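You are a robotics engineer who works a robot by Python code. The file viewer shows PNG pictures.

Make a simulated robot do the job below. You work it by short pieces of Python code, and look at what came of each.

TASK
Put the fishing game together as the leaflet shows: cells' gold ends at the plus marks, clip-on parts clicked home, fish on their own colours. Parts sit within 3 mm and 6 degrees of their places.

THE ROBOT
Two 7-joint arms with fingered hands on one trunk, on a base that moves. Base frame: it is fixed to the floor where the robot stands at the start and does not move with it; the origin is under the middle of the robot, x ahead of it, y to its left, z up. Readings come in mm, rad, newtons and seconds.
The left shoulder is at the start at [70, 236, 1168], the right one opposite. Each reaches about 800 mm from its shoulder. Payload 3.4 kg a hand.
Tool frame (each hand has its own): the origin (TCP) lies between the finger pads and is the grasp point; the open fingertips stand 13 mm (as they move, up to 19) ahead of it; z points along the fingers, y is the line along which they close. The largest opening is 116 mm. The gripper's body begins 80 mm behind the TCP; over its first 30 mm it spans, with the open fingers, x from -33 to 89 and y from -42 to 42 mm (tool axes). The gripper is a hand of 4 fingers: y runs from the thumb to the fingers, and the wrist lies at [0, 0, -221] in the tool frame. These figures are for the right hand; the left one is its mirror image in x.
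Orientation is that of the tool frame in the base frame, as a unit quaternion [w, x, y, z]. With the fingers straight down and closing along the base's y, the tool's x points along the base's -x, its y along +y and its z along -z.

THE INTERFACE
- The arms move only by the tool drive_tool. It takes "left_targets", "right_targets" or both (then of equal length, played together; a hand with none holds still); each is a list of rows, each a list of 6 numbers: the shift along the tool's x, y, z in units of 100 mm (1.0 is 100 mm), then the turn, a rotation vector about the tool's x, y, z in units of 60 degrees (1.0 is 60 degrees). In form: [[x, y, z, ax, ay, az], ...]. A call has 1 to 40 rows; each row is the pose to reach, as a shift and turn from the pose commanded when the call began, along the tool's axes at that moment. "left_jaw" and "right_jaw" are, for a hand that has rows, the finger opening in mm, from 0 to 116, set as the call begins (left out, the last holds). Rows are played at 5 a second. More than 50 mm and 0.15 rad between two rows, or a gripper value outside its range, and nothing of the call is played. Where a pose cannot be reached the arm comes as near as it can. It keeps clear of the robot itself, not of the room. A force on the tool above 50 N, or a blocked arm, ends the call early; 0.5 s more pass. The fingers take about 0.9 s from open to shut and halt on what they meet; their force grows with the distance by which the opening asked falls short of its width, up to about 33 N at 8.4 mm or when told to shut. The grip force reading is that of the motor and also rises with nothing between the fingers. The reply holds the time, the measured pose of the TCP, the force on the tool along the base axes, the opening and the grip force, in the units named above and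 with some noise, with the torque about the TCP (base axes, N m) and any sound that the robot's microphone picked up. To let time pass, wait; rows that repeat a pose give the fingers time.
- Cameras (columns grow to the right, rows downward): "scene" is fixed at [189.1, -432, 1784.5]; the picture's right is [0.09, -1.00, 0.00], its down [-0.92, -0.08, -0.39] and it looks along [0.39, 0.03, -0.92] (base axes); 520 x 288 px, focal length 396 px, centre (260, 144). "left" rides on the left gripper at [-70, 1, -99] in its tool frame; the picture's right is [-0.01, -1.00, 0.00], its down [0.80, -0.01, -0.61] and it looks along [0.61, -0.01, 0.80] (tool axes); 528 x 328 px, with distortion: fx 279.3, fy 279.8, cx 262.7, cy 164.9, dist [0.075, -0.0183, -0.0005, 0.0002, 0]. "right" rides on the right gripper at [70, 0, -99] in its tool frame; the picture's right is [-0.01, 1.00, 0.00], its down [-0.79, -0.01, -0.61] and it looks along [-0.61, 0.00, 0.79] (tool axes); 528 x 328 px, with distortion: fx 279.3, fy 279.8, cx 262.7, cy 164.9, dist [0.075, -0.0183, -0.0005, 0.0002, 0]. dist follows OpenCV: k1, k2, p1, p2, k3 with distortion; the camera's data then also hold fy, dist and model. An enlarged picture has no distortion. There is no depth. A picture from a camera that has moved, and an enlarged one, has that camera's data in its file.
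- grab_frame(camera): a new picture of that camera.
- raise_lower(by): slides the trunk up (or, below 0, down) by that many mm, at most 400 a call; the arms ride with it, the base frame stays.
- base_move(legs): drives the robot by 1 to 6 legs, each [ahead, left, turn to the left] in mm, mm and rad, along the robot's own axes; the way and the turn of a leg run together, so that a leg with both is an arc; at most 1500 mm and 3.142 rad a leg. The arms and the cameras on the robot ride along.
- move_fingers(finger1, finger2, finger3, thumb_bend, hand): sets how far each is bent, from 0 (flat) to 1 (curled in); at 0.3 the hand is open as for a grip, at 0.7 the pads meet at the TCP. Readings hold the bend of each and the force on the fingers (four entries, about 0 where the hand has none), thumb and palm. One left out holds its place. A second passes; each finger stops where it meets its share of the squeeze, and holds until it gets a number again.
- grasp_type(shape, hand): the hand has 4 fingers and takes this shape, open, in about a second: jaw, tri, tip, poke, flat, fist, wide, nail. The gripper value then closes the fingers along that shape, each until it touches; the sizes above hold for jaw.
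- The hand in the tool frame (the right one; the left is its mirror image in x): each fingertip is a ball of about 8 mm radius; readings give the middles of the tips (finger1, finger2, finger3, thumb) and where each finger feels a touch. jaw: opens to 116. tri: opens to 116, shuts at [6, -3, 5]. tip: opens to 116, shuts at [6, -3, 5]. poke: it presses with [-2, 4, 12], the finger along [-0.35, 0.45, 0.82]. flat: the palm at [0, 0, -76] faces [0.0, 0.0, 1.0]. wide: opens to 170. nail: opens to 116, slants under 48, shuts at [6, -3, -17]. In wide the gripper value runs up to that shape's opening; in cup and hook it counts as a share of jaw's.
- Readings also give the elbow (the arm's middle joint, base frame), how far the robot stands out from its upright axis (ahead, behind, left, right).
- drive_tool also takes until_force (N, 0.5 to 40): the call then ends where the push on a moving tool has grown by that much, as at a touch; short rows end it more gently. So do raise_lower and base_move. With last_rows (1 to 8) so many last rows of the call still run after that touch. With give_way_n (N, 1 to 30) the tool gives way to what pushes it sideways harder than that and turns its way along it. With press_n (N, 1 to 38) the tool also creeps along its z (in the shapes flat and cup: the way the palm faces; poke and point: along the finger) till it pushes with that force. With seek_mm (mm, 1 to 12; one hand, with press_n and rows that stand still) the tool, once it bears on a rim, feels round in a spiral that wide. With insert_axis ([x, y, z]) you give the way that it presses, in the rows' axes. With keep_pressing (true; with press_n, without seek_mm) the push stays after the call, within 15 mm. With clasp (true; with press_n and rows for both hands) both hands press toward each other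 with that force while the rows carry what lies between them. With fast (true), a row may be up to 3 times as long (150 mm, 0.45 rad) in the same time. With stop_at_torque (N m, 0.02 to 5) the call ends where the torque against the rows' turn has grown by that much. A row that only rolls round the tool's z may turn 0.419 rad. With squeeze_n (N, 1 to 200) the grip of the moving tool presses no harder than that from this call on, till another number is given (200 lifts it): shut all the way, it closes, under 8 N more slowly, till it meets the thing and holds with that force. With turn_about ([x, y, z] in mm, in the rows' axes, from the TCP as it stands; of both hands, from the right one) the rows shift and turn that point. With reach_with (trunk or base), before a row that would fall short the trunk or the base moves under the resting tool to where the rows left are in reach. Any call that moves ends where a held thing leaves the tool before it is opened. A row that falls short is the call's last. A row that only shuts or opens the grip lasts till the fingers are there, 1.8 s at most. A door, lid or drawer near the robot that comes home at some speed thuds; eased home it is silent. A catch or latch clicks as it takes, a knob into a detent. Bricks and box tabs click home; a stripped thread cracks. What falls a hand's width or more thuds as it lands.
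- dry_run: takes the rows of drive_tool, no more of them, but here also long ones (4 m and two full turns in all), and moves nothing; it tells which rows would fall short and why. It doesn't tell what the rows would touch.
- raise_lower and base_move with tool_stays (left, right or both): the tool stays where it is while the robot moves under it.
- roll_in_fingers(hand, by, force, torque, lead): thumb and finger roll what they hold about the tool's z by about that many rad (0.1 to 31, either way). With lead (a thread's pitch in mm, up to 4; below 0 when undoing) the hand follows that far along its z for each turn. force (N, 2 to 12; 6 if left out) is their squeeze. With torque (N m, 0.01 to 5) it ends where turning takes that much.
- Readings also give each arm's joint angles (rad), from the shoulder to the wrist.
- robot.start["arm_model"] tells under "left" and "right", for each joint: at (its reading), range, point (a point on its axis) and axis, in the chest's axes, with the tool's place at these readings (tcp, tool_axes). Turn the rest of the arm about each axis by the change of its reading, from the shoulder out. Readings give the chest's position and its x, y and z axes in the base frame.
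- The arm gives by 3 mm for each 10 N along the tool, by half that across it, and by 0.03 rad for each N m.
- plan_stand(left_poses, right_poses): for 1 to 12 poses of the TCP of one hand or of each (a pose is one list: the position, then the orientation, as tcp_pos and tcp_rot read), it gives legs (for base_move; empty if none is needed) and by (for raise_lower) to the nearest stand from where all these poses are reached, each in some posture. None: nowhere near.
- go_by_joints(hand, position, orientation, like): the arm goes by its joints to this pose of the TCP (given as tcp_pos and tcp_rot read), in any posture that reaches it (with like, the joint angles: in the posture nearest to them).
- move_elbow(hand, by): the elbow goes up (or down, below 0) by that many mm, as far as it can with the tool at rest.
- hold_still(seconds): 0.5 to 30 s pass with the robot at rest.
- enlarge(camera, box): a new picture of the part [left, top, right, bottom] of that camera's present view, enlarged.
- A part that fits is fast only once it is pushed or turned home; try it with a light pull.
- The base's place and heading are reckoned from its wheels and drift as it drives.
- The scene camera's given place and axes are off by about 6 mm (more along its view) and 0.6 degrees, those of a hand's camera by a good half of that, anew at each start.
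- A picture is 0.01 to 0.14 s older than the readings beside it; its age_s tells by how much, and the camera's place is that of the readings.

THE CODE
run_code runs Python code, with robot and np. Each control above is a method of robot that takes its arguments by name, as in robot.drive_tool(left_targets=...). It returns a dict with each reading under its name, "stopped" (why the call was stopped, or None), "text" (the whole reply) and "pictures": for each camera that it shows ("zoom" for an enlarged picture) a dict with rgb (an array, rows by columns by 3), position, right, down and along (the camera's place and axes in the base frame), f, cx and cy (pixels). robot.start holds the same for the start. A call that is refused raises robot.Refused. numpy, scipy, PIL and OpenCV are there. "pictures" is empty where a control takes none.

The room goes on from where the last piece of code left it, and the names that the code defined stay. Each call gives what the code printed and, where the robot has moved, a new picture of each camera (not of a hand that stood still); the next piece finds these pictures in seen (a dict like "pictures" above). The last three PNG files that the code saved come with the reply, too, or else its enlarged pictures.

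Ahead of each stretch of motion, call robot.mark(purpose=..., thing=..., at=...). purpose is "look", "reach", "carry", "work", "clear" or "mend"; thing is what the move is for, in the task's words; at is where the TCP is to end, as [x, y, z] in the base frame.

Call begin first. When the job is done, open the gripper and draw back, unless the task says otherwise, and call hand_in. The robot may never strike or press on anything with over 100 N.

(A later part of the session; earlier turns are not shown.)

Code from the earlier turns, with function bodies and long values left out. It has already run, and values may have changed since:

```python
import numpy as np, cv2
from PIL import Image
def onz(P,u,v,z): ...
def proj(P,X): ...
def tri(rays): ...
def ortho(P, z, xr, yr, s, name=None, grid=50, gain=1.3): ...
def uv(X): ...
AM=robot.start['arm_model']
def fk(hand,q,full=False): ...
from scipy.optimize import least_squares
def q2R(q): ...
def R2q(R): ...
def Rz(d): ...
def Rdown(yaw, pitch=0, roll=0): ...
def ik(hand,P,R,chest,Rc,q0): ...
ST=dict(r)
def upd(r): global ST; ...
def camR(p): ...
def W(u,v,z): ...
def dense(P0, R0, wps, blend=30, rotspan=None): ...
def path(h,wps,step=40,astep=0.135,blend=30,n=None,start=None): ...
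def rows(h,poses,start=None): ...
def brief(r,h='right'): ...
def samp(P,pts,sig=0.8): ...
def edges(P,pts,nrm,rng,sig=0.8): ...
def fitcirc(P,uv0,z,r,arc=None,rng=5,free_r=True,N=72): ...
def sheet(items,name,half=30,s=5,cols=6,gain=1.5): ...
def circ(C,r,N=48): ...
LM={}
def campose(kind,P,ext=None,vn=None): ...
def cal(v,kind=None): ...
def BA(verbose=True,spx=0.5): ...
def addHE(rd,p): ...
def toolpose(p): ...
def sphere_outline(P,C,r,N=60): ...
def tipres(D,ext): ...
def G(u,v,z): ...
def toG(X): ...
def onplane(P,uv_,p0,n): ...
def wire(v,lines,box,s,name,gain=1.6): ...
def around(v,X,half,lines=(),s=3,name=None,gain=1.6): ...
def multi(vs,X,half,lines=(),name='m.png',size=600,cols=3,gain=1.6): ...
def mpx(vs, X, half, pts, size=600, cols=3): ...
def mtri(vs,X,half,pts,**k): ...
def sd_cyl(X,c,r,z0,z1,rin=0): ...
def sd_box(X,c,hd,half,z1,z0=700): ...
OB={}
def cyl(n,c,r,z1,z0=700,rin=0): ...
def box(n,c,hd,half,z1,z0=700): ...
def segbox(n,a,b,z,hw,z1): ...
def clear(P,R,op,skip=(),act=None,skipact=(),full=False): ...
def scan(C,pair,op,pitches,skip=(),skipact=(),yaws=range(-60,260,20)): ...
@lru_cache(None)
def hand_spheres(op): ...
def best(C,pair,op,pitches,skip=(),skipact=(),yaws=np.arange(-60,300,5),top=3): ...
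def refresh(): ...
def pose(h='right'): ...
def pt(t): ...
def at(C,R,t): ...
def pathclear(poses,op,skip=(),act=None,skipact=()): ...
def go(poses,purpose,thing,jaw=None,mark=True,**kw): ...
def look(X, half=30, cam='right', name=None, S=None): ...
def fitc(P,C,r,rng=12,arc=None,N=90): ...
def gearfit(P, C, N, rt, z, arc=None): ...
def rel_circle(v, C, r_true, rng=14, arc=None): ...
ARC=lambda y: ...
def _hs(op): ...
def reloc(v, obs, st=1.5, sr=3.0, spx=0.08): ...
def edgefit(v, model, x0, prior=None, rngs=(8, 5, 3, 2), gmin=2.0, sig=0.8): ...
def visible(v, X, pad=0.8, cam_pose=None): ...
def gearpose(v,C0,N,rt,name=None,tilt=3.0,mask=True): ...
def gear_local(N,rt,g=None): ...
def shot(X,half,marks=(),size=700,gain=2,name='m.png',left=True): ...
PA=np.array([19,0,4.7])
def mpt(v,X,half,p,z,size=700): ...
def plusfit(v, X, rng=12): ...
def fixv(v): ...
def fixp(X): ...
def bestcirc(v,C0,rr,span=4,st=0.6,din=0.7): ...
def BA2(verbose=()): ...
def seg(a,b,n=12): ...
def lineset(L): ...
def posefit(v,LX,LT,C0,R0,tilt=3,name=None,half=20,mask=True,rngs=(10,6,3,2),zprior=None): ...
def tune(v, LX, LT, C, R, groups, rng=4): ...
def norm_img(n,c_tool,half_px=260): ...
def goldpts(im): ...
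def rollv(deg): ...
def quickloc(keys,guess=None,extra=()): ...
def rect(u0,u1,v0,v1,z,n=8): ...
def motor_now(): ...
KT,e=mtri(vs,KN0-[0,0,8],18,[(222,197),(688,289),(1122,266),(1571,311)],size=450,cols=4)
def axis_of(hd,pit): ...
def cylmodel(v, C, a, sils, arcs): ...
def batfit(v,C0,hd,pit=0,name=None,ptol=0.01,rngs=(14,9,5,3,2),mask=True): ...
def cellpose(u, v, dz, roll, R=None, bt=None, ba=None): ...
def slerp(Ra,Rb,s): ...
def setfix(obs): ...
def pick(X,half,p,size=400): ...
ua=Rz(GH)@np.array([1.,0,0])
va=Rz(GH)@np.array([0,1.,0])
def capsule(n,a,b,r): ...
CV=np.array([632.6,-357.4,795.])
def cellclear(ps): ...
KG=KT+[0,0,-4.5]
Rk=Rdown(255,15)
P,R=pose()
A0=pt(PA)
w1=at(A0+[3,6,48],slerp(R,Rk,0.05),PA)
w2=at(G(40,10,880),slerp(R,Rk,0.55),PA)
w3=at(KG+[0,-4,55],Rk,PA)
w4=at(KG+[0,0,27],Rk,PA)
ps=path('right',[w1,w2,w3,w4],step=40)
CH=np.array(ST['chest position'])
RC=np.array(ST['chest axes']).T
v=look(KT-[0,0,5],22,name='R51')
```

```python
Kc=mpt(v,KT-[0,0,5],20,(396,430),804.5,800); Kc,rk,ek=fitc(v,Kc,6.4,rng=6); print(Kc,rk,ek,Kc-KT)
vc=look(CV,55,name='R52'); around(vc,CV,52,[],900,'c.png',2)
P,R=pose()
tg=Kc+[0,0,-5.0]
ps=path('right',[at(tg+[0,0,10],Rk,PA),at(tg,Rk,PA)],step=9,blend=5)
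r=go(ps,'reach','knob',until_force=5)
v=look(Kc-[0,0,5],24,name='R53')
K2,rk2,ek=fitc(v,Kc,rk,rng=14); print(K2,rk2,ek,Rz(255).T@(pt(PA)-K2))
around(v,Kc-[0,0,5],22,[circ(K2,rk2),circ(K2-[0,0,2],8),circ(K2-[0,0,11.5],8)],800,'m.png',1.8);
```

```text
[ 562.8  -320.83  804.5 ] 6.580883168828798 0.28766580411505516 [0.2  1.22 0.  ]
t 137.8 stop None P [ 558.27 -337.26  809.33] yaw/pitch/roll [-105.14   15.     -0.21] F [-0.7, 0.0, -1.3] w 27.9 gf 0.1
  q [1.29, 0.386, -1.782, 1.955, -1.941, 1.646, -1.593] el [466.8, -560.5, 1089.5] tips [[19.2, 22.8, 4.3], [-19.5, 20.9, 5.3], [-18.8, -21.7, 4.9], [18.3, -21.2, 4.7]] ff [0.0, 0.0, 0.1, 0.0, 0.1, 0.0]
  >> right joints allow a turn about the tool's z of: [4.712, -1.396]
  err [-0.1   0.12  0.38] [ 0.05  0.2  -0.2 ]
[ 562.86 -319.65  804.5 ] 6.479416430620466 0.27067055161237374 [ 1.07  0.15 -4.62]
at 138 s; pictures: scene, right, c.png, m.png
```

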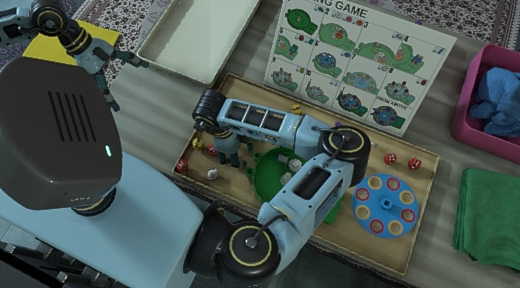

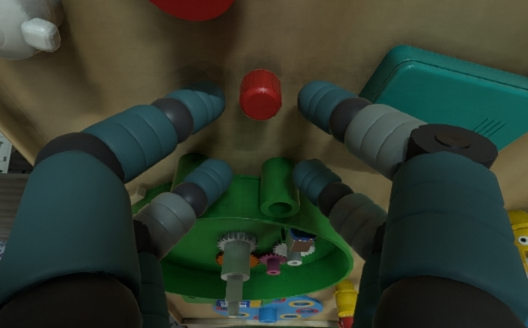

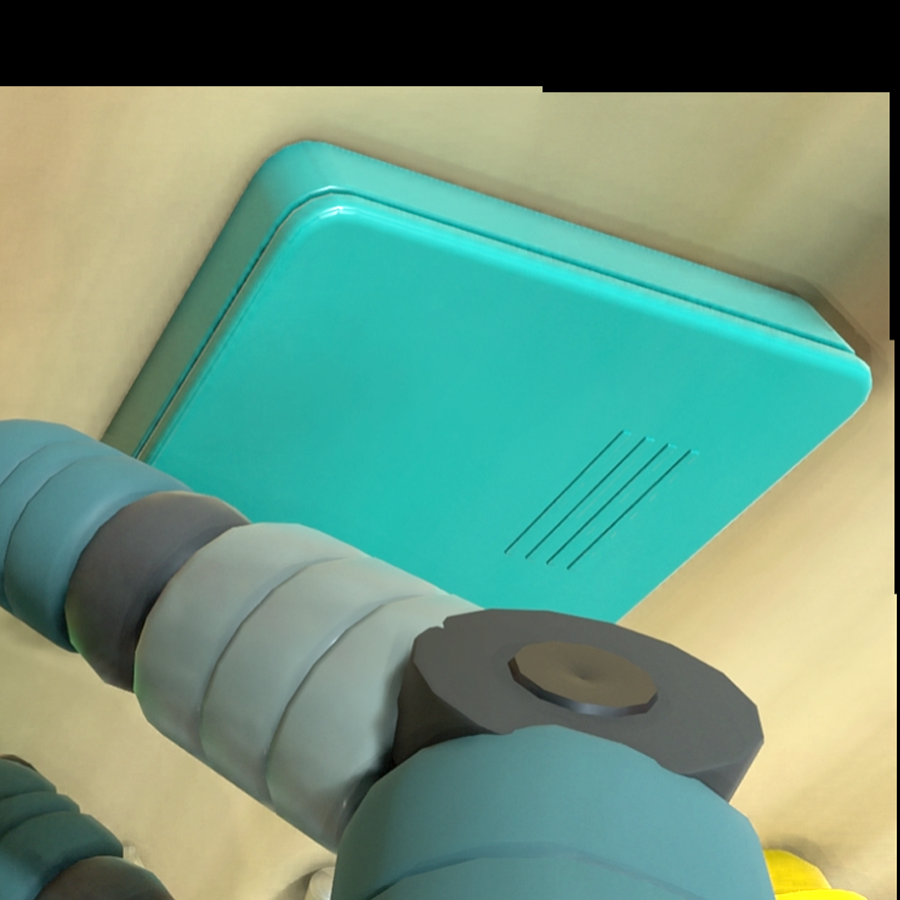

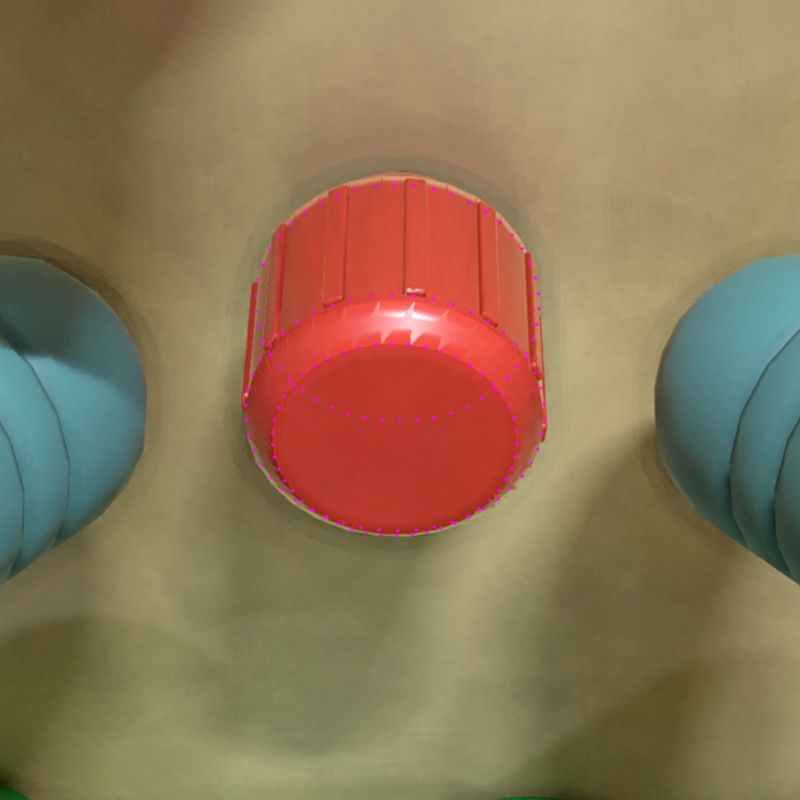

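```python
P,R=pose()
d=Rz(255)@np.array([-1.0,0.0,-0.4])
r=go([(P+d,R)]*6,'reach','knob',jaw=0,squeeze_n=6)
v=look(Kc-[0,0,5],24); K2,rk2,ek=fitc(v,K2,6.5,rng=14); print(K2,rk2,ek,Rz(255).T@(pt(PA)-K2))
P,R=pose(); kn_t=R.T@(K2-P)
ff=r['right_finger forces']
if min(ff[0],ff[4])>2:
    r=go([(P+[0,0,3],R),(P+[0,0,8],R),(P+[0,0,13],R)],'carry','knob')
    P,R=pose(); K0=P+R@kn_t; v=look(K0-[0,0,5],24,name='R54')
    K2,rk2,ek=fitc(v,K0,6.5,rng=14); print(K2,rk2,ek,Rz(255).T@(pt(PA)-K2))
    vl=look(K0-[0,0,5],24,'left')
    multi([v,vl],K0-[0,0,5],22,[circ(K2,rk2),circ(K2-[0,0,11.5],8),circ(K2-[0,0,18.3],4.7)],size=700)
```

```text
t 139.6 stop None P [ 557.9  -337.03  808.94] yaw/pitch/roll [-104.96   15.     -0.25] F [-0.6, 0.5, -0.1] w 7.5 gf 6.2
  q [1.288, 0.382, -1.782, 1.953, -1.943, 1.644, -1.593] el [463.2, -558.7, 1092.4] tips [[19.6, 15.1, 3.5], [-18.8, 6.0, 4.0], [-18.3, -5.3, 3.9], [18.6, -12.4, 3.6]] ff [5.1, 0.1, 0.0, 0.0, 5.0, 0.1]
  >> right_touch: [[19.4, 9.6, 3.7], -, -, [19.0, -7.0, 3.8]]
  >> right joints allow a turn about the tool's z of: [4.712, -1.396]
  err [-0.63 -0.73  0.  ] [0.01 0.04 0.18]
[ 563.73 -320.93  804.5 ] 6.625198491408357 0.43272073792477606 [-0.07 -1.5  -5.02]
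t 140.8 stop None P [ 558.68 -336.76  821.93] yaw/pitch/roll [-104.94   14.93   -0.23] F [-0.4, 0.3, 0.1] w 7.3 gf 6.1
  q [1.307, 0.389, -1.763, 1.977, -1.918, 1.665, -1.587] el [464.4, -562.1, 1095.8] tips [[19.6, 15.1, 3.5], [-18.8, 6.0, 4.0], [-18.3, -5.3, 3.9], [18.6, -12.4, 3.6]] ff [5.1, 0.1, 0.0, 0.0, 5.0, 0.0]
  >> right_touch: [[18.4, 9.4, 3.8], -, -, [18.1, -6.4, 3.8]]
  >> right joints allow a turn about the tool's z of: [4.712, -1.396]
  err [ 0.77  0.27 -0.01] [ 0.06 -0.03  0.02]
[ 564.58 -320.64  817.51] 6.619902842727111 0.3938318614882573 [-0.05 -1.57 -5.02]
at 141 s; pictures: scene, right, m.png
```

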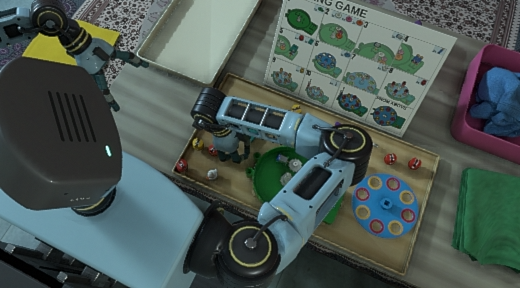

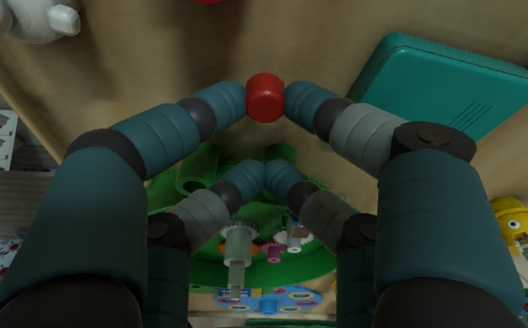

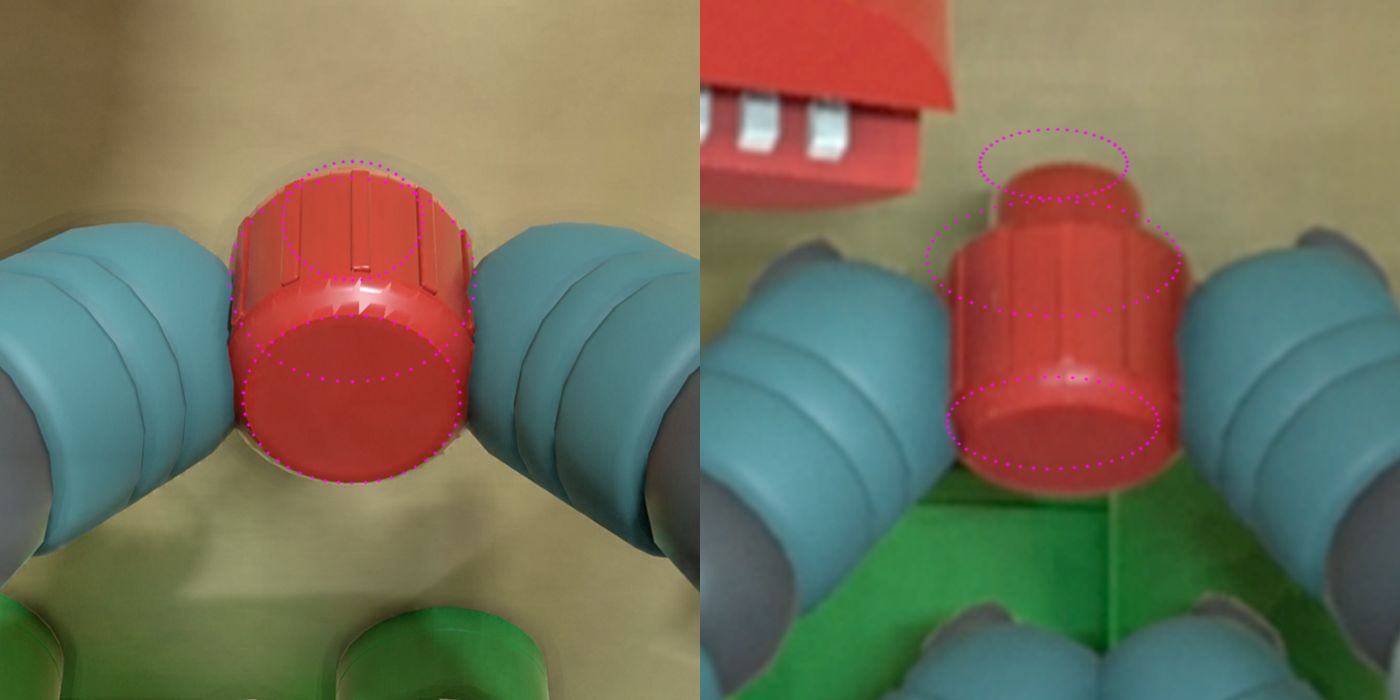

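```python
OB.pop('knob',None)
P,R=pose(); kn_t=R.T@(K2-P); print(kn_t)
Rh=Rz(163-255.06)@R
tg=LM['khole']+[0,0,18.3+9]+2.0*ua
w1=at(K2+[0,-3,45],slerp(R,Rh,0.05),kn_t); w2=at(G(-28,20,893),slerp(R,Rh,0.55),kn_t); w3=at(tg+[2,6,35],slerp(R,Rh,0.97),kn_t)
ps=path('right',[w1,w2,w3,at(tg,Rh,kn_t)],step=36,astep=0.125)
def heldclear(ps,t,spheres):
    o=[]
    for p_,r_ in ps:
        c_=p_+r_@t; S=np.array(spheres); X=c_+S[:,:3]
        o.append(min((round(float((f(X)-S[:,3]).min()),1),k) for k,f in OB.items()))
    return o
print(len(ps),pathclear(ps,(12,0)),heldclear(ps,kn_t,[[0,0,-6,9],[0,0,-14,5]]))
r=go(ps,'carry','knob')
P,R=pose(); K0=P+R@kn_t; v=look(K0-[0,0,12],30,name='R55')
K2,rk2,ek=fitc(v,K0,6.5,rng=10); print(toG(K2),rk2,ek,R.T@(K2-P))
vk=look(LM['khole'],12); Ck,rk,ek=fitc(vk,LM['khole']+2.0*ua,5.65,rng=14); print(toG(Ck),rk,ek)
vl=look(K0-[0,0,12],32,'left')
multi([v,vl],K0-[0,0,14],30,[circ(K2,rk2),circ(K2-[0,0,11.7],8),circ(K2-[0,0,18.3],4.7),circ(Ck,rk),seg(G(-23.65,-104,812.2),G(-23.65,-138,812.2))],size=800)
```

```text
[17.66  1.55 -0.15]
16 (13.0, 'deck', 'At') [(29.5, 'rf2'), (48.6, 'rf2'), (45.4, 'hold1'), (43.4, 'wall'), (43.1, 'wall'), (50.0, 'wall'), (50.3, 'spin3'), (39.2, 'spin3'), (33.6, 'spin3'), (36.7, 'spin3'), (49.4, 'spin2'), (43.7, 'wall'), (39.0, 'wall'), (37.2, 'ew2'), (18.4, 'deck'), (8.3, 'deck')]
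t 145.2 stop None P [ 398.94 -561.66  837.25] yaw/pitch/roll [163.31  14.58  -0.12] F [-0.7, -0.6, -0.4] w 7.3 gf 5.8
  q [1.171, 1.578, -1.611, 2.297, -1.705, 1.44, -0.897] el [182.3, -668.1, 1155.3] tips [[19.6, 15.1, 3.5], [-18.8, 6.0, 4.0], [-18.3, -5.3, 3.9], [18.6, -12.4, 3.6]] ff [4.9, 0.1, 0.0, 0.0, 4.9, 0.0]
  >> right_touch: [[18.8, 9.2, 4.5], -, -, [18.0, -6.2, 3.7]]
  >> right joints allow a turn about the tool's z of: [3.84, -2.094]
  err [-1.72 -1.57 -0.37] [-0.2  -0.31  0.34]
[ -47.43 -122.85  832.95] 6.584722274585197 0.42142054446706456 [17.75  1.56 -0.17]
[ -46.95 -120.34  805.91] 5.5749339856429385 0.7232116187744866
at 145 s; pictures: scene, right, m.png
```

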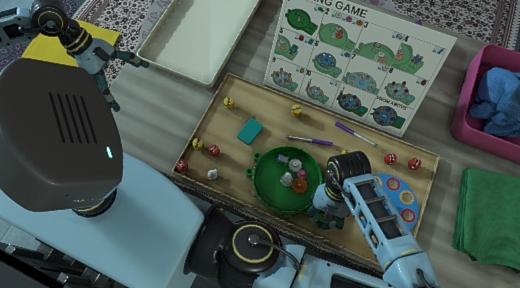

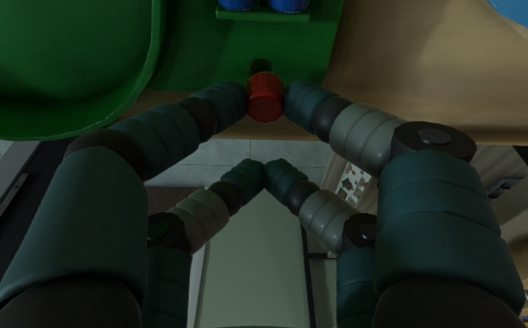

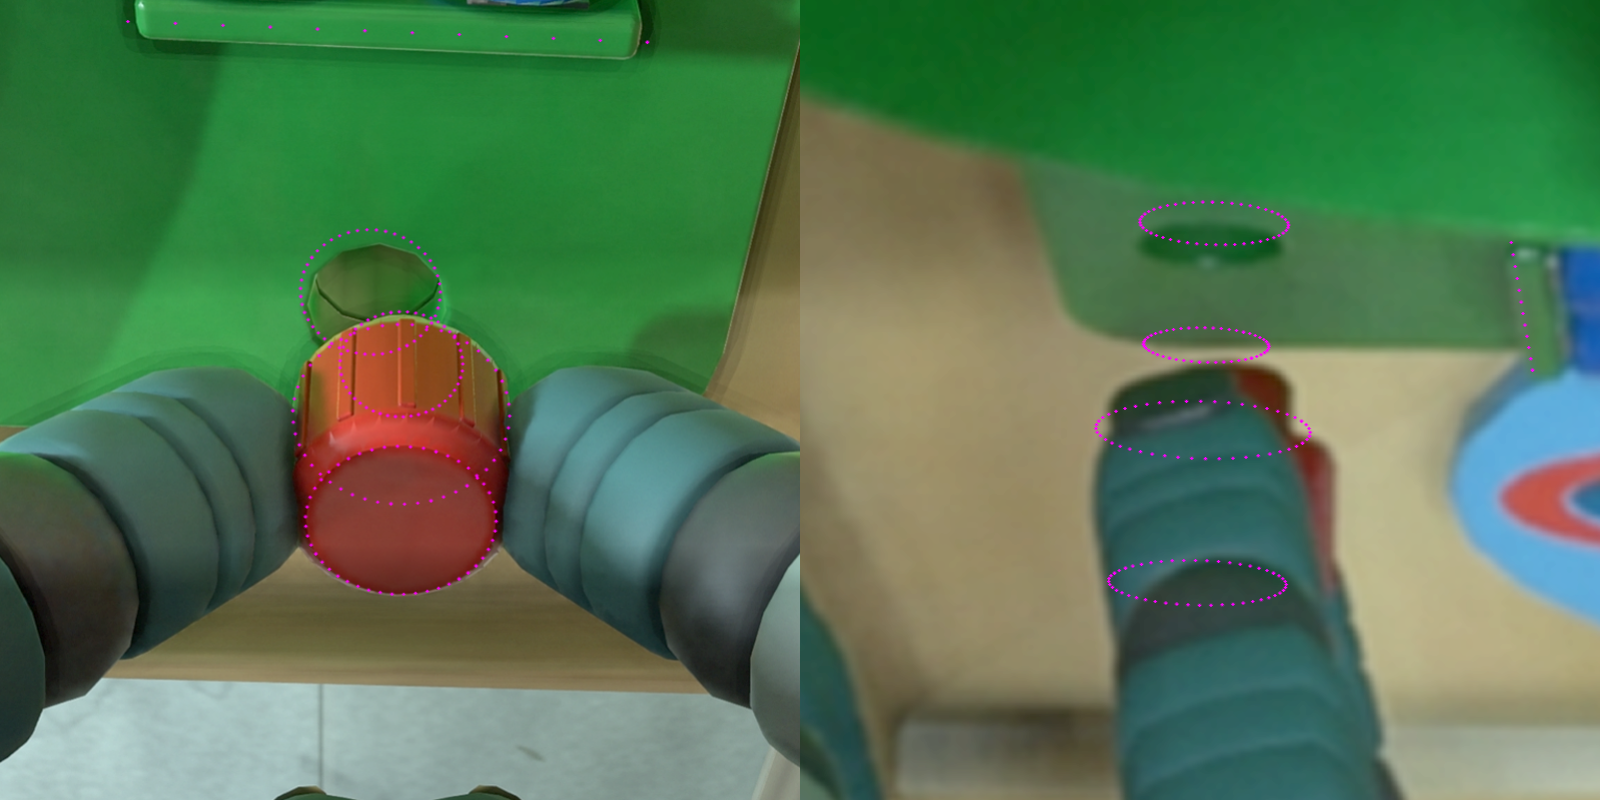

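```python
P,R=pose()
d=-1.5*ua+2.1*va+np.array([0,0,-7.3])
r=go([(P+d*np.array([1,1,0.5]),R),(P+d,R)],'carry','knob')
P,R=pose(); K0=P+R@kn_t; v=look(K0-[0,0,12],26,name='R56')
K2,rk2,ek=fitc(v,K0,6.5,rng=10); print(toG(K2),rk2,ek,R.T@(K2-P))
vl=look(K0-[0,0,12],26,'left')
multi([v,vl],K0-[0,0,14],24,[circ(K2,rk2),circ(K2-[0,0,18.3],4.7),circ(LM['khole'],5.65),seg(G(-23.65,-104,812.2),G(-23.65,-138,812.2))],size=800)
```

```text
t 146.1 stop None P [ 400.71 -558.49  829.73] yaw/pitch/roll [163.45  14.69  -0.09] F [0.3, 0.0, -0.7] w 6.4 gf 6.2
  q [1.155, 1.562, -1.621, 2.29, -1.723, 1.422, -0.887] el [183.8, -669.6, 1151.7] tips [[19.3, 15.6, 4.6], [-18.8, 6.0, 4.0], [-18.3, -5.3, 3.9], [18.6, -12.4, 3.6]] ff [4.4, 0.0, 0.1, 0.1, 4.5, 0.0]
  >> right_touch: [[19.2, 9.4, 3.3], -, -, [17.8, -6.0, 4.2]]
  >> right joints allow a turn about the tool's z of: [3.84, -2.094]
  err [ 2.5   0.7  -0.22] [0.01 0.11 0.15]
[ -46.66 -119.58  825.39] 6.5701709985253895 0.5015667333745321 [17.88  1.93 -0.21]
at 146 s; pictures: scene, right, m.png
```

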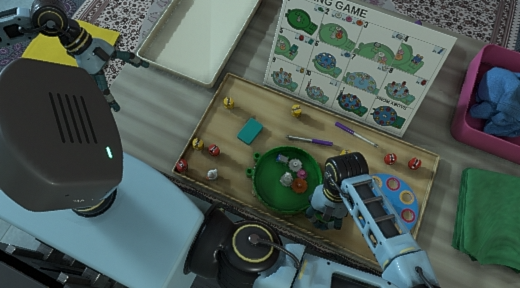

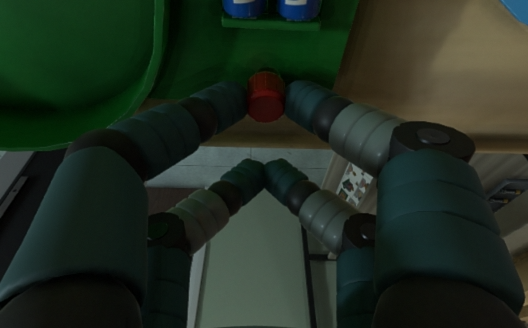

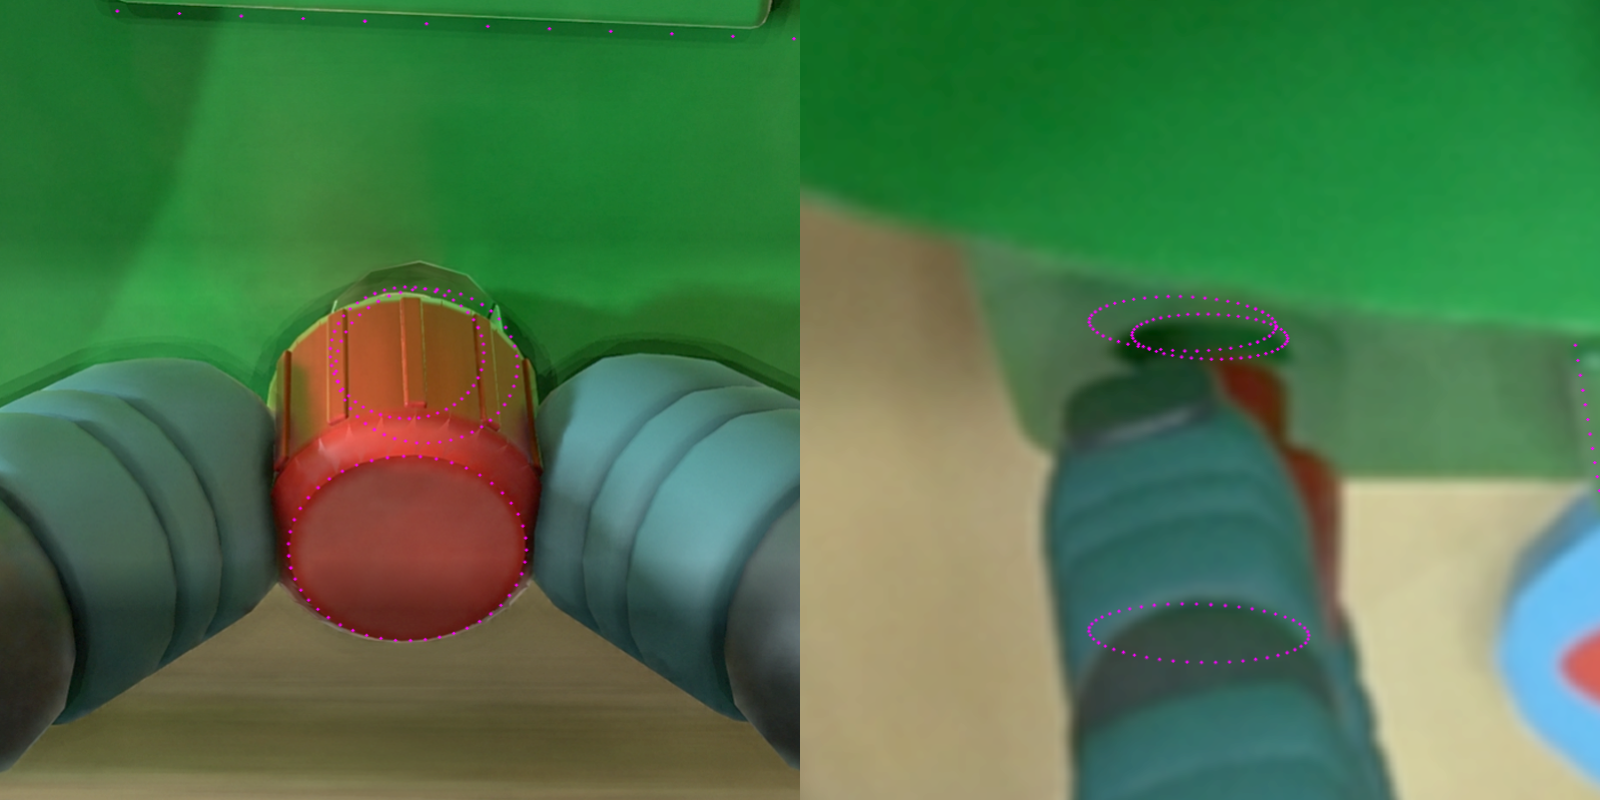

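```python
P,R=pose()
d=-0.3*ua-0.6*va+np.array([0,0,-5.0])
r=go([(P+d*np.array([1,1,0.2]),R),(P+d*np.array([1,1,0.6]),R),(P+d,R)],'carry','knob',until_force=4)
P,R=pose(); K0=P+R@kn_t; v=look(K0-[0,0,12],26,name='R57')
K2,rk2,ek=fitc(v,K0,6.5,rng=10); print(toG(K2),rk2,ek,R.T@(K2-P))
vl=look(K0-[0,0,12],26,'left')
multi([v,vl],LM['khole']+[0,0,5],24,[circ(K2,rk2),circ(LM['khole'],5.65),seg(G(-23.65,-104,812.2),G(-23.65,-138,812.2))],size=800)
```

```text
t 147.1 stop None P [ 398.41 -560.42  826.02] yaw/pitch/roll [163.38  14.69  -0.01] F [-1.5, 0.1, -0.4] w 7.0 gf 5.7
  q [1.148, 1.559, -1.627, 2.283, -1.73, 1.412, -0.89] el [184.7, -666.6, 1154.1] tips [[19.3, 15.6, 4.6], [-18.8, 6.0, 4.0], [-18.3, -5.3, 3.9], [18.6, -12.4, 3.6]] ff [4.6, 0.0, 0.0, 0.1, 4.6, 0.1]
  >> right_touch: [[18.8, 10.1, 3.4], -, -, [17.5, -6.4, 4.9]]
  >> right joints allow a turn about the tool's z of: [3.84, -2.094]
  err [-1.82 -1.46  1.29] [-0.08  0.02 -0.05]
[ -48.15 -122.22  821.69] 6.609162668655608 0.7239102548554683 [17.92  1.97 -0.21]
at 147 s; pictures: scene, right, m.png
```

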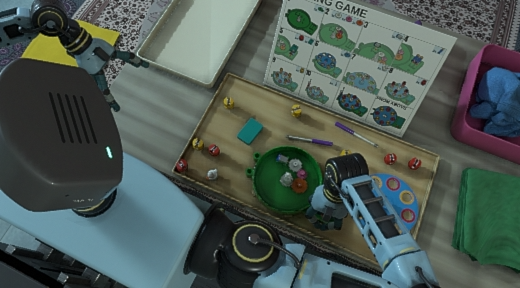

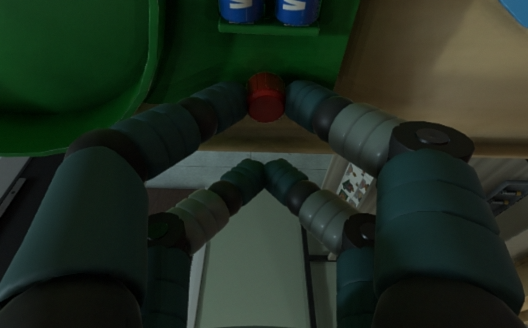

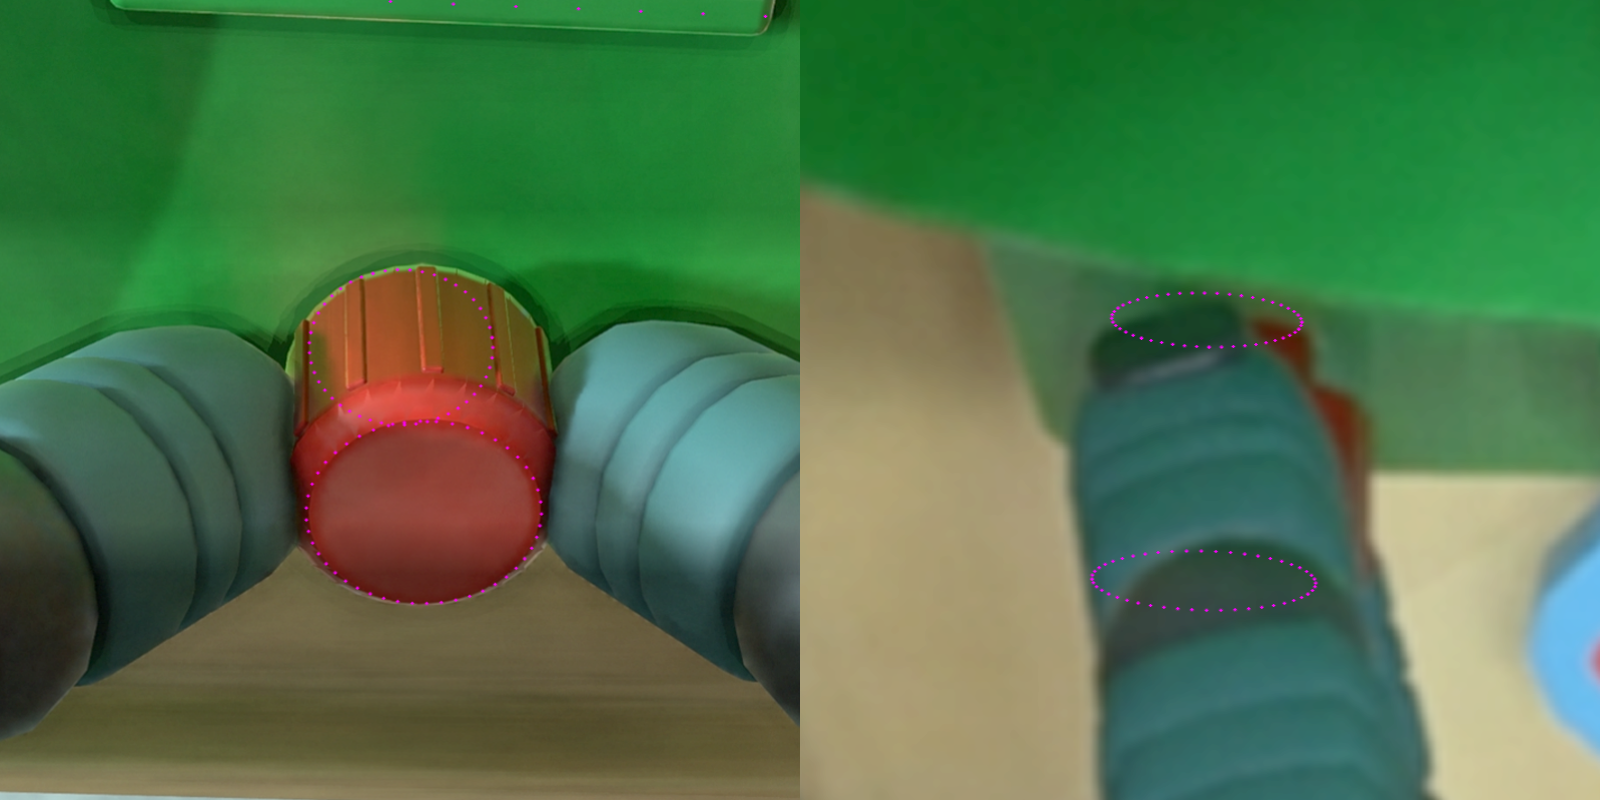

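```python
P,R=pose()
r=go([(P,R),(P+[0,0,1],R),(P+[0,0,8],R),(P+[0,0,15],R)],'work','knob',jaw=22)
v=look(LM['khole']+[0,0,8],30,name='R58'); vl=look(LM['khole']+[0,0,8],26,'left')
K3=LM['khole']+[0,0,15]
multi([v,vl],LM['khole']+[0,0,8],24,[circ(K3,6.5),circ(LM['khole'],5.65),seg(G(-23.65,-104,812.2),G(-23.65,-138,812.2))],size=800)
```

```text
t 149.0 stop None P [ 399.63 -559.51  839.51] yaw/pitch/roll [163.38  14.56  -0.1 ] F [-0.3, 0.7, 0.1] w 21.1 gf 0.1
  q [1.168, 1.578, -1.597, 2.307, -1.7, 1.449, -0.89] el [185.9, -668.4, 1158.7] tips [[20.0, 18.6, 4.8], [-18.4, 18.5, 4.8], [-19.3, -18.9, 4.7], [19.0, -19.3, 3.9]] ff [0.0, 0.1, 0.0, 0.0, 0.0, 0.0]
  >> right joints allow a turn about the tool's z of: [3.84, -2.094]
  err [ 1.22  0.91 -1.51] [ 0.05 -0.15 -0.03]
at 149 s; pictures: scene, right, m.png
```

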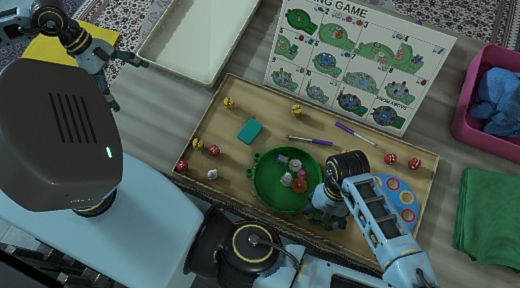

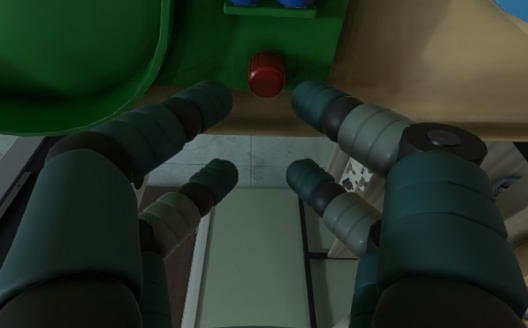

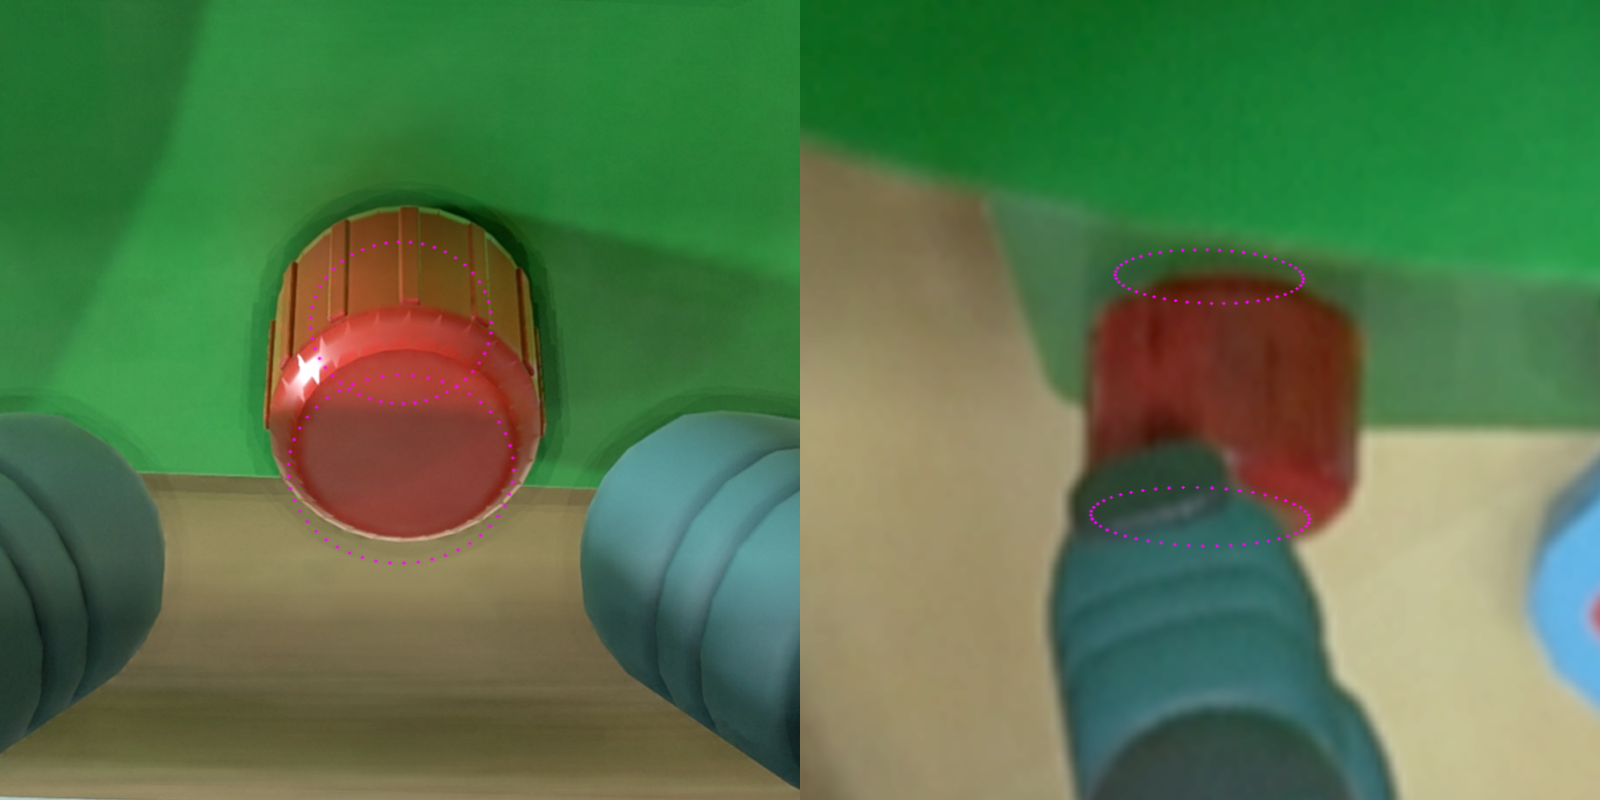

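```python
P,R=pose()
Kt=mpt(v,LM['khole']+[0,0,8],24,(405,443),819.2,800); print(toG(Kt),toG(pt(PA)))
A0=pt(PA)
top=np.array([Kt[0],Kt[1],0])+0.8*ua
ps=[at(top+[0,0,z],R,PA) for z in (830.5,830.5,830.5,828.5,826.5,824.5,822.5,820.5,818.5,816.5,814.5)]
r=go(ps,'work','knob',jaw=0,squeeze_n=25,until_force=16)
print(toG(pt(PA)))
v=look(LM['khole']+[0,0,8],30,name='R59'); vl=look(LM['khole']+[0,0,8],26,'left')
multi([v,vl],LM['khole']+[0,0,8],24,[circ(K3,6.5),circ(LM['khole'],5.65),seg(G(-23.65,-104,812.2),G(-23.65,-138,812.2))],size=800)
```

```text
[ -47.67 -121.14  819.2 ] [ -47.57 -118.99  830.19]
t 151.6 stop stopped in row 10 (right hand): the force on the tool changed by as much as was asked; the commanded pose now lies on the row's line, as far along as the tool got P [ 400.56 -562.22  836.59] yaw/pitch/roll [163.45  13.8   -0.04] F [1.1, -1.4, 3.6] w 0.0 gf 8.1
  q [1.155, 1.585, -1.595, 2.302, -1.714, 1.429, -0.897] el [180.3, -667.6, 1158.5] tips [[18.9, 8.2, 5.2], [-19.2, 6.4, 3.4], [-19.9, -6.4, 3.7], [17.1, -2.5, 3.4]] ff [0.0, 0.0, 0.1, 0.0, 0.0, 0.0]
  >> right joints allow a turn about the tool's z of: [3.84, -2.094]
  >> heard: snap
  >> stopped in row 10 (right hand): the force on the tool changed by as much as was asked; the commanded pose now lies on the row's line, as far along as the tool got
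  err [ 0.98 -0.45 12.76] [-0.28 -0.71  0.09]
[ -45.67 -121.22  827.49]
at 152 s; pictures: scene, right, m.png
```

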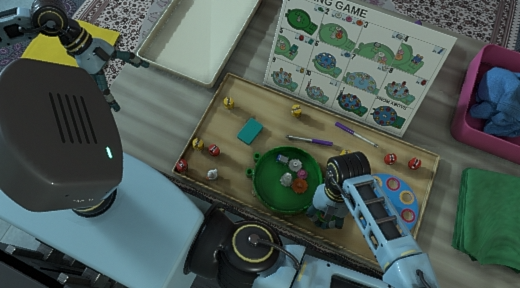

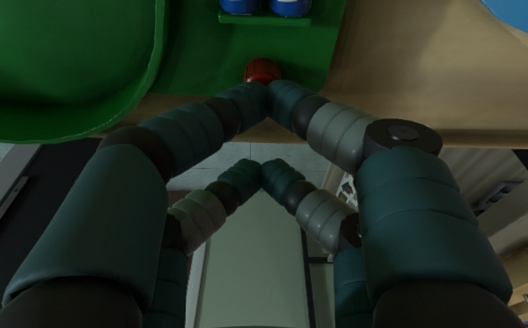

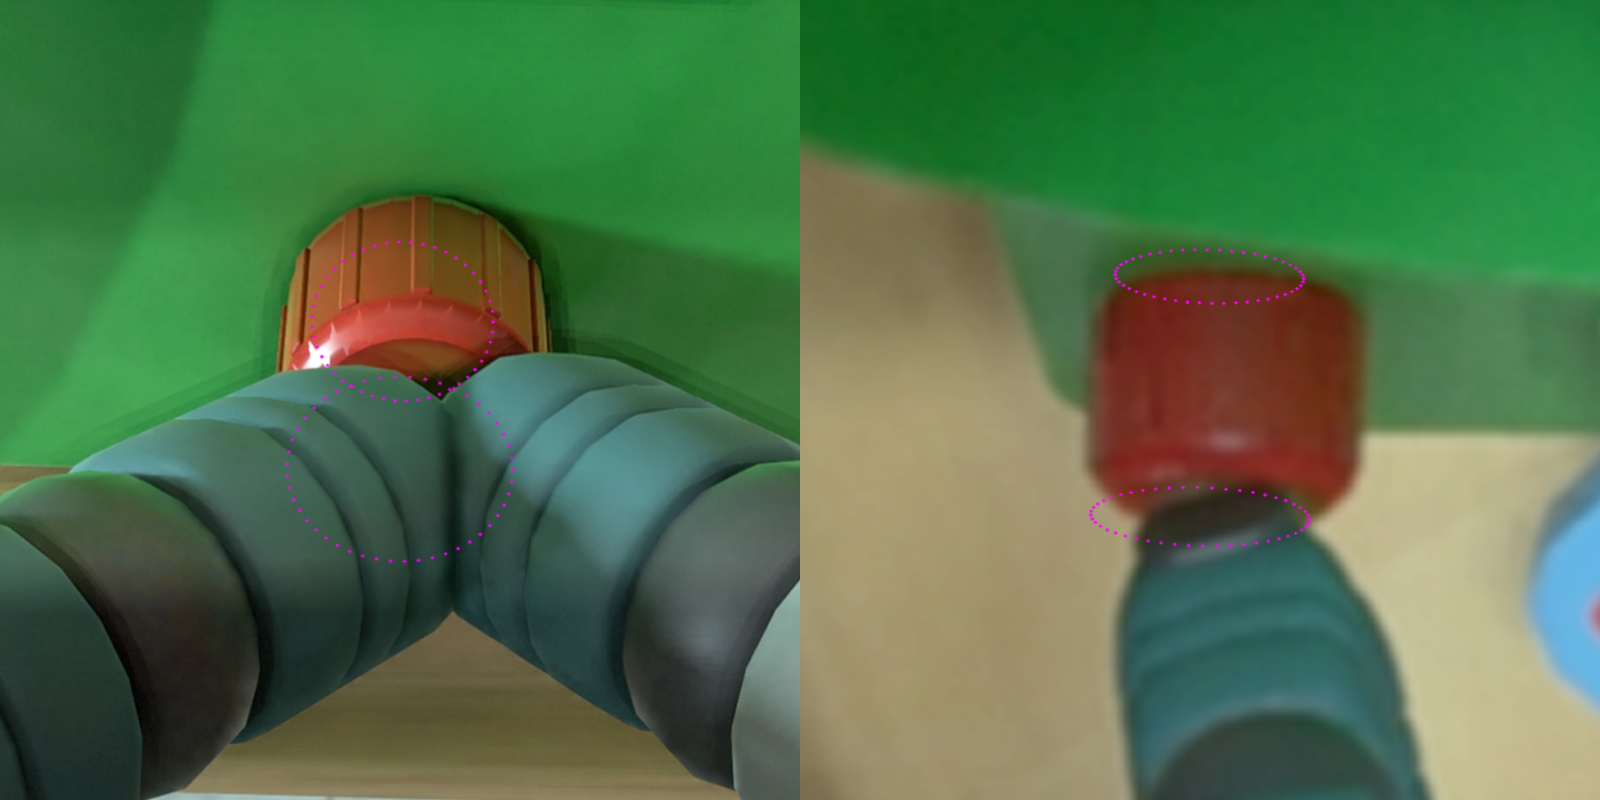

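```python
cyl('knob',LM['khole'],8.4,818)
vc=cal('R52'); vl=cal('L11'); v44=cal('R44')
def cov_lines(x,v):
    cx,cy,h,Lc,Wc,Hc,zs=x; Q=Rz(h); c=np.array([cx,cy,0]); X=[];T=[]
    for ax,sg in ((0,1),(0,-1),(1,1),(1,-1)):
        n=Q[:,ax]*sg; t=Q[:,1-ax]; hn=(Lc,Wc)[ax]/2; ht=(Wc,Lc)[ax]/2-6
        m=c+n*hn; facing=(v['position']-m-[0,0,793])@n>0
        s=np.linspace(-ht,ht,24)[:,None]
        if facing:
            X.append(m+s*t+[0,0,786.2]); T.append(np.tile(t,(24,1)))
            X.append(m+s*t+[0,0,zs]); T.append(np.tile(t,(24,1)))
        else:
            w=v['position']-m-[0,0,Hc]; w=w-t*(w@t); w/=np.linalg.norm(w); nn=np.cross(t,w); nn*=np.sign(nn[2])
            X.append(m+s*t+[0,0,Hc]-1.2*(n+[0,0,1])+1.2*nn); T.append(np.tile(t,(24,1)))
    return np.vstack(X),np.vstack(T)
x0=np.array([632.6,-357.4,-33,66,45,799,796])
ims=[around(v_,CV,52,[cov_lines(x0,v_)[0]],700,None,2) for v_ in (vc,vl,v44)]
Image.fromarray(np.hstack(ims)).save('m.png')
```

```text
at 152 s; pictures: none, as the robot has not moved
```

View m.png

```text
The path m.png is not an absolute path, it should start with `/`. Maybe you meant /m.png?
```

```python
import os; print(os.getcwd())
Image.fromarray(np.hstack(ims)).save('m2.png')
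```

```text
/workdir/runs/start0
at 152 s; pictures: none, as the robot has not moved
```

```python
Image.fromarray(np.hstack(ims[:2])).save('m.png'); Image.fromarray(ims[2]).save('m2.png')
```

```text
at 152 s; pictures: m.png, m2.png
```

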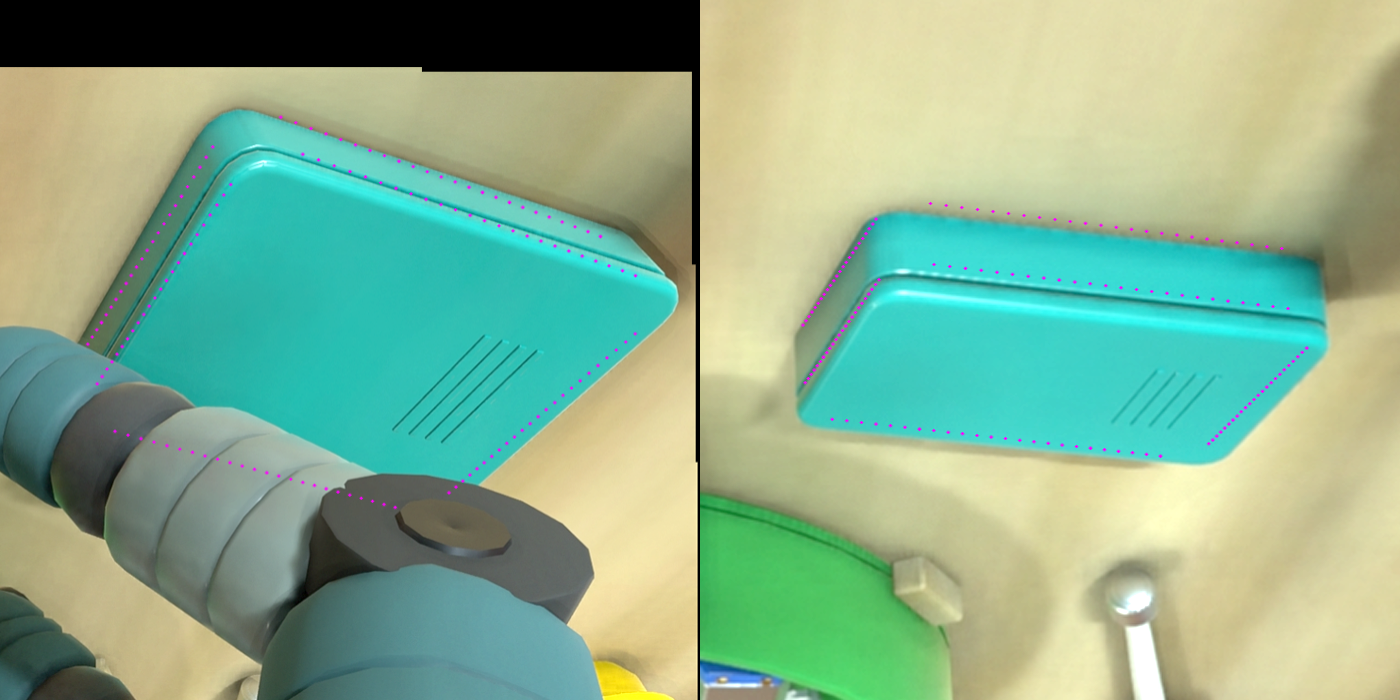

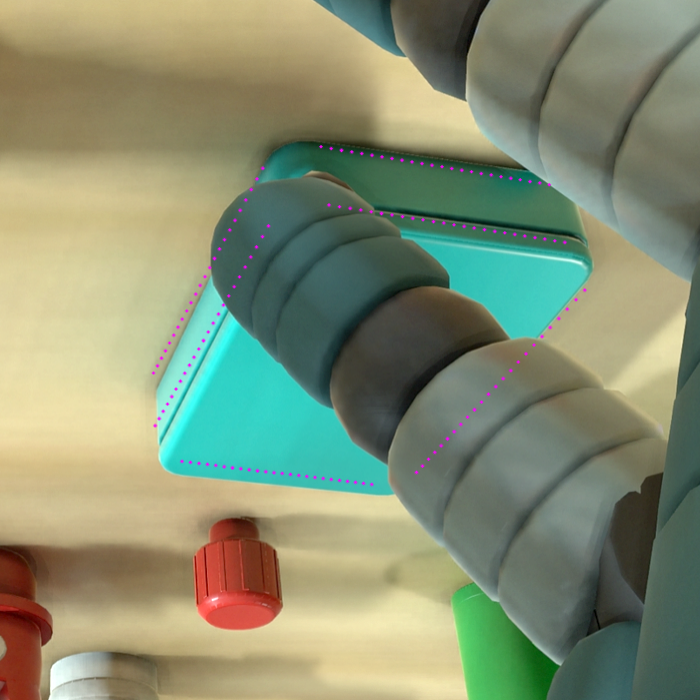

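```python
def inpoly(v,Xc,half,X,poly,size=700):
    c=proj(v,Xc); h=half*v['f']/((Xc-v['position'])@v['along']); q=(proj(v,X)-c+h)*size/(2*h)
    return np.array([cv2.pointPolygonTest(np.array(poly,np.float32),(float(a),float(b)),False)>=0 for a,b in q])
x=np.array([632.6,-357.4,-31.5,69,44,799.5,796]); vs_=[vc,vl,v44]
polys=[[(0,310),(120,345),(380,465),(520,470),(700,520),(700,700),(0,700)],[(0,0),(1,0),(1,1)],[(200,230),(260,165),(350,165),(460,260),(560,330),(700,450),(700,700),(380,700),(380,470),(300,400),(200,290)]]
ms=[~inpoly(v_,CV,52,cov_lines(x,v_)[0],pl) for v_,pl in zip(vs_,polys)]
y=np.r_[x,np.zeros(9)]
for rg in (14,9,5,3,2):
    D=[]
    for i,(v_,m) in enumerate(zip(vs_,ms)):
        X,T=cov_lines(y[:7],v_); X=X[m]+y[7+3*i:10+3*i]; T=T[m]
        p=proj(v_,X); t=proj(v_,X+0.01*T)-p; t/=np.linalg.norm(t,axis=1)[:,None]; n=np.stack([t[:,1],-t[:,0]],-1)
        sc=v_['f']/np.linalg.norm(CV-v_['position'])
        s,g=edges(v_,p,n,max(2,int(rg*sc/9)),0.8); D.append((p+s[:,None]*n,n,sc))
    def f(y):
        o=[]
        for i,(v_,m) in enumerate(zip(vs_,ms)):
            X=cov_lines(y[:7],v_)[0][m]+y[7+3*i:10+3*i]; o.append(np.sum((proj(v_,X)-D[i][0])*D[i][1],1)/D[i][2])
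        return np.r_[np.concatenate(o),y[7:]*0.3]
    so=least_squares(f,y,loss='soft_l1',f_scale=0.1); y=so.x
print(y,np.median(np.abs(so.fun)))
ims=[around(v_,CV,52,[cov_lines(y[:7],v_)[0][m]+y[7+3*i:10+3*i]],640,None,2) for i,(v_,m) in enumerate(zip(vs_,ms))]
Image.fromarray(np.hstack(ims)).save('m.png'); COV=y[:7].copy()
```

```text
Traceback (most recent call last):
  File "code141", line 20, in <module>
    so=least_squares(f,y,loss='soft_l1',f_scale=0.1); y=so.x
  File "code141", line 18, in f
    X=cov_lines(y[:7],v_)[0][m]+y[7+3*i:10+3*i]; o.append(np.sum((proj(v_,X)-D[i][0])*D[i][1],1)/D[i][2])
      ~~~~~~~~~~~~~~~~~~~~~~^^^
IndexError: boolean index did not match indexed array along axis 0; size of axis is 120 but size of corresponding boolean axis is 144
at 152 s; pictures: none, as the robot has not moved
```

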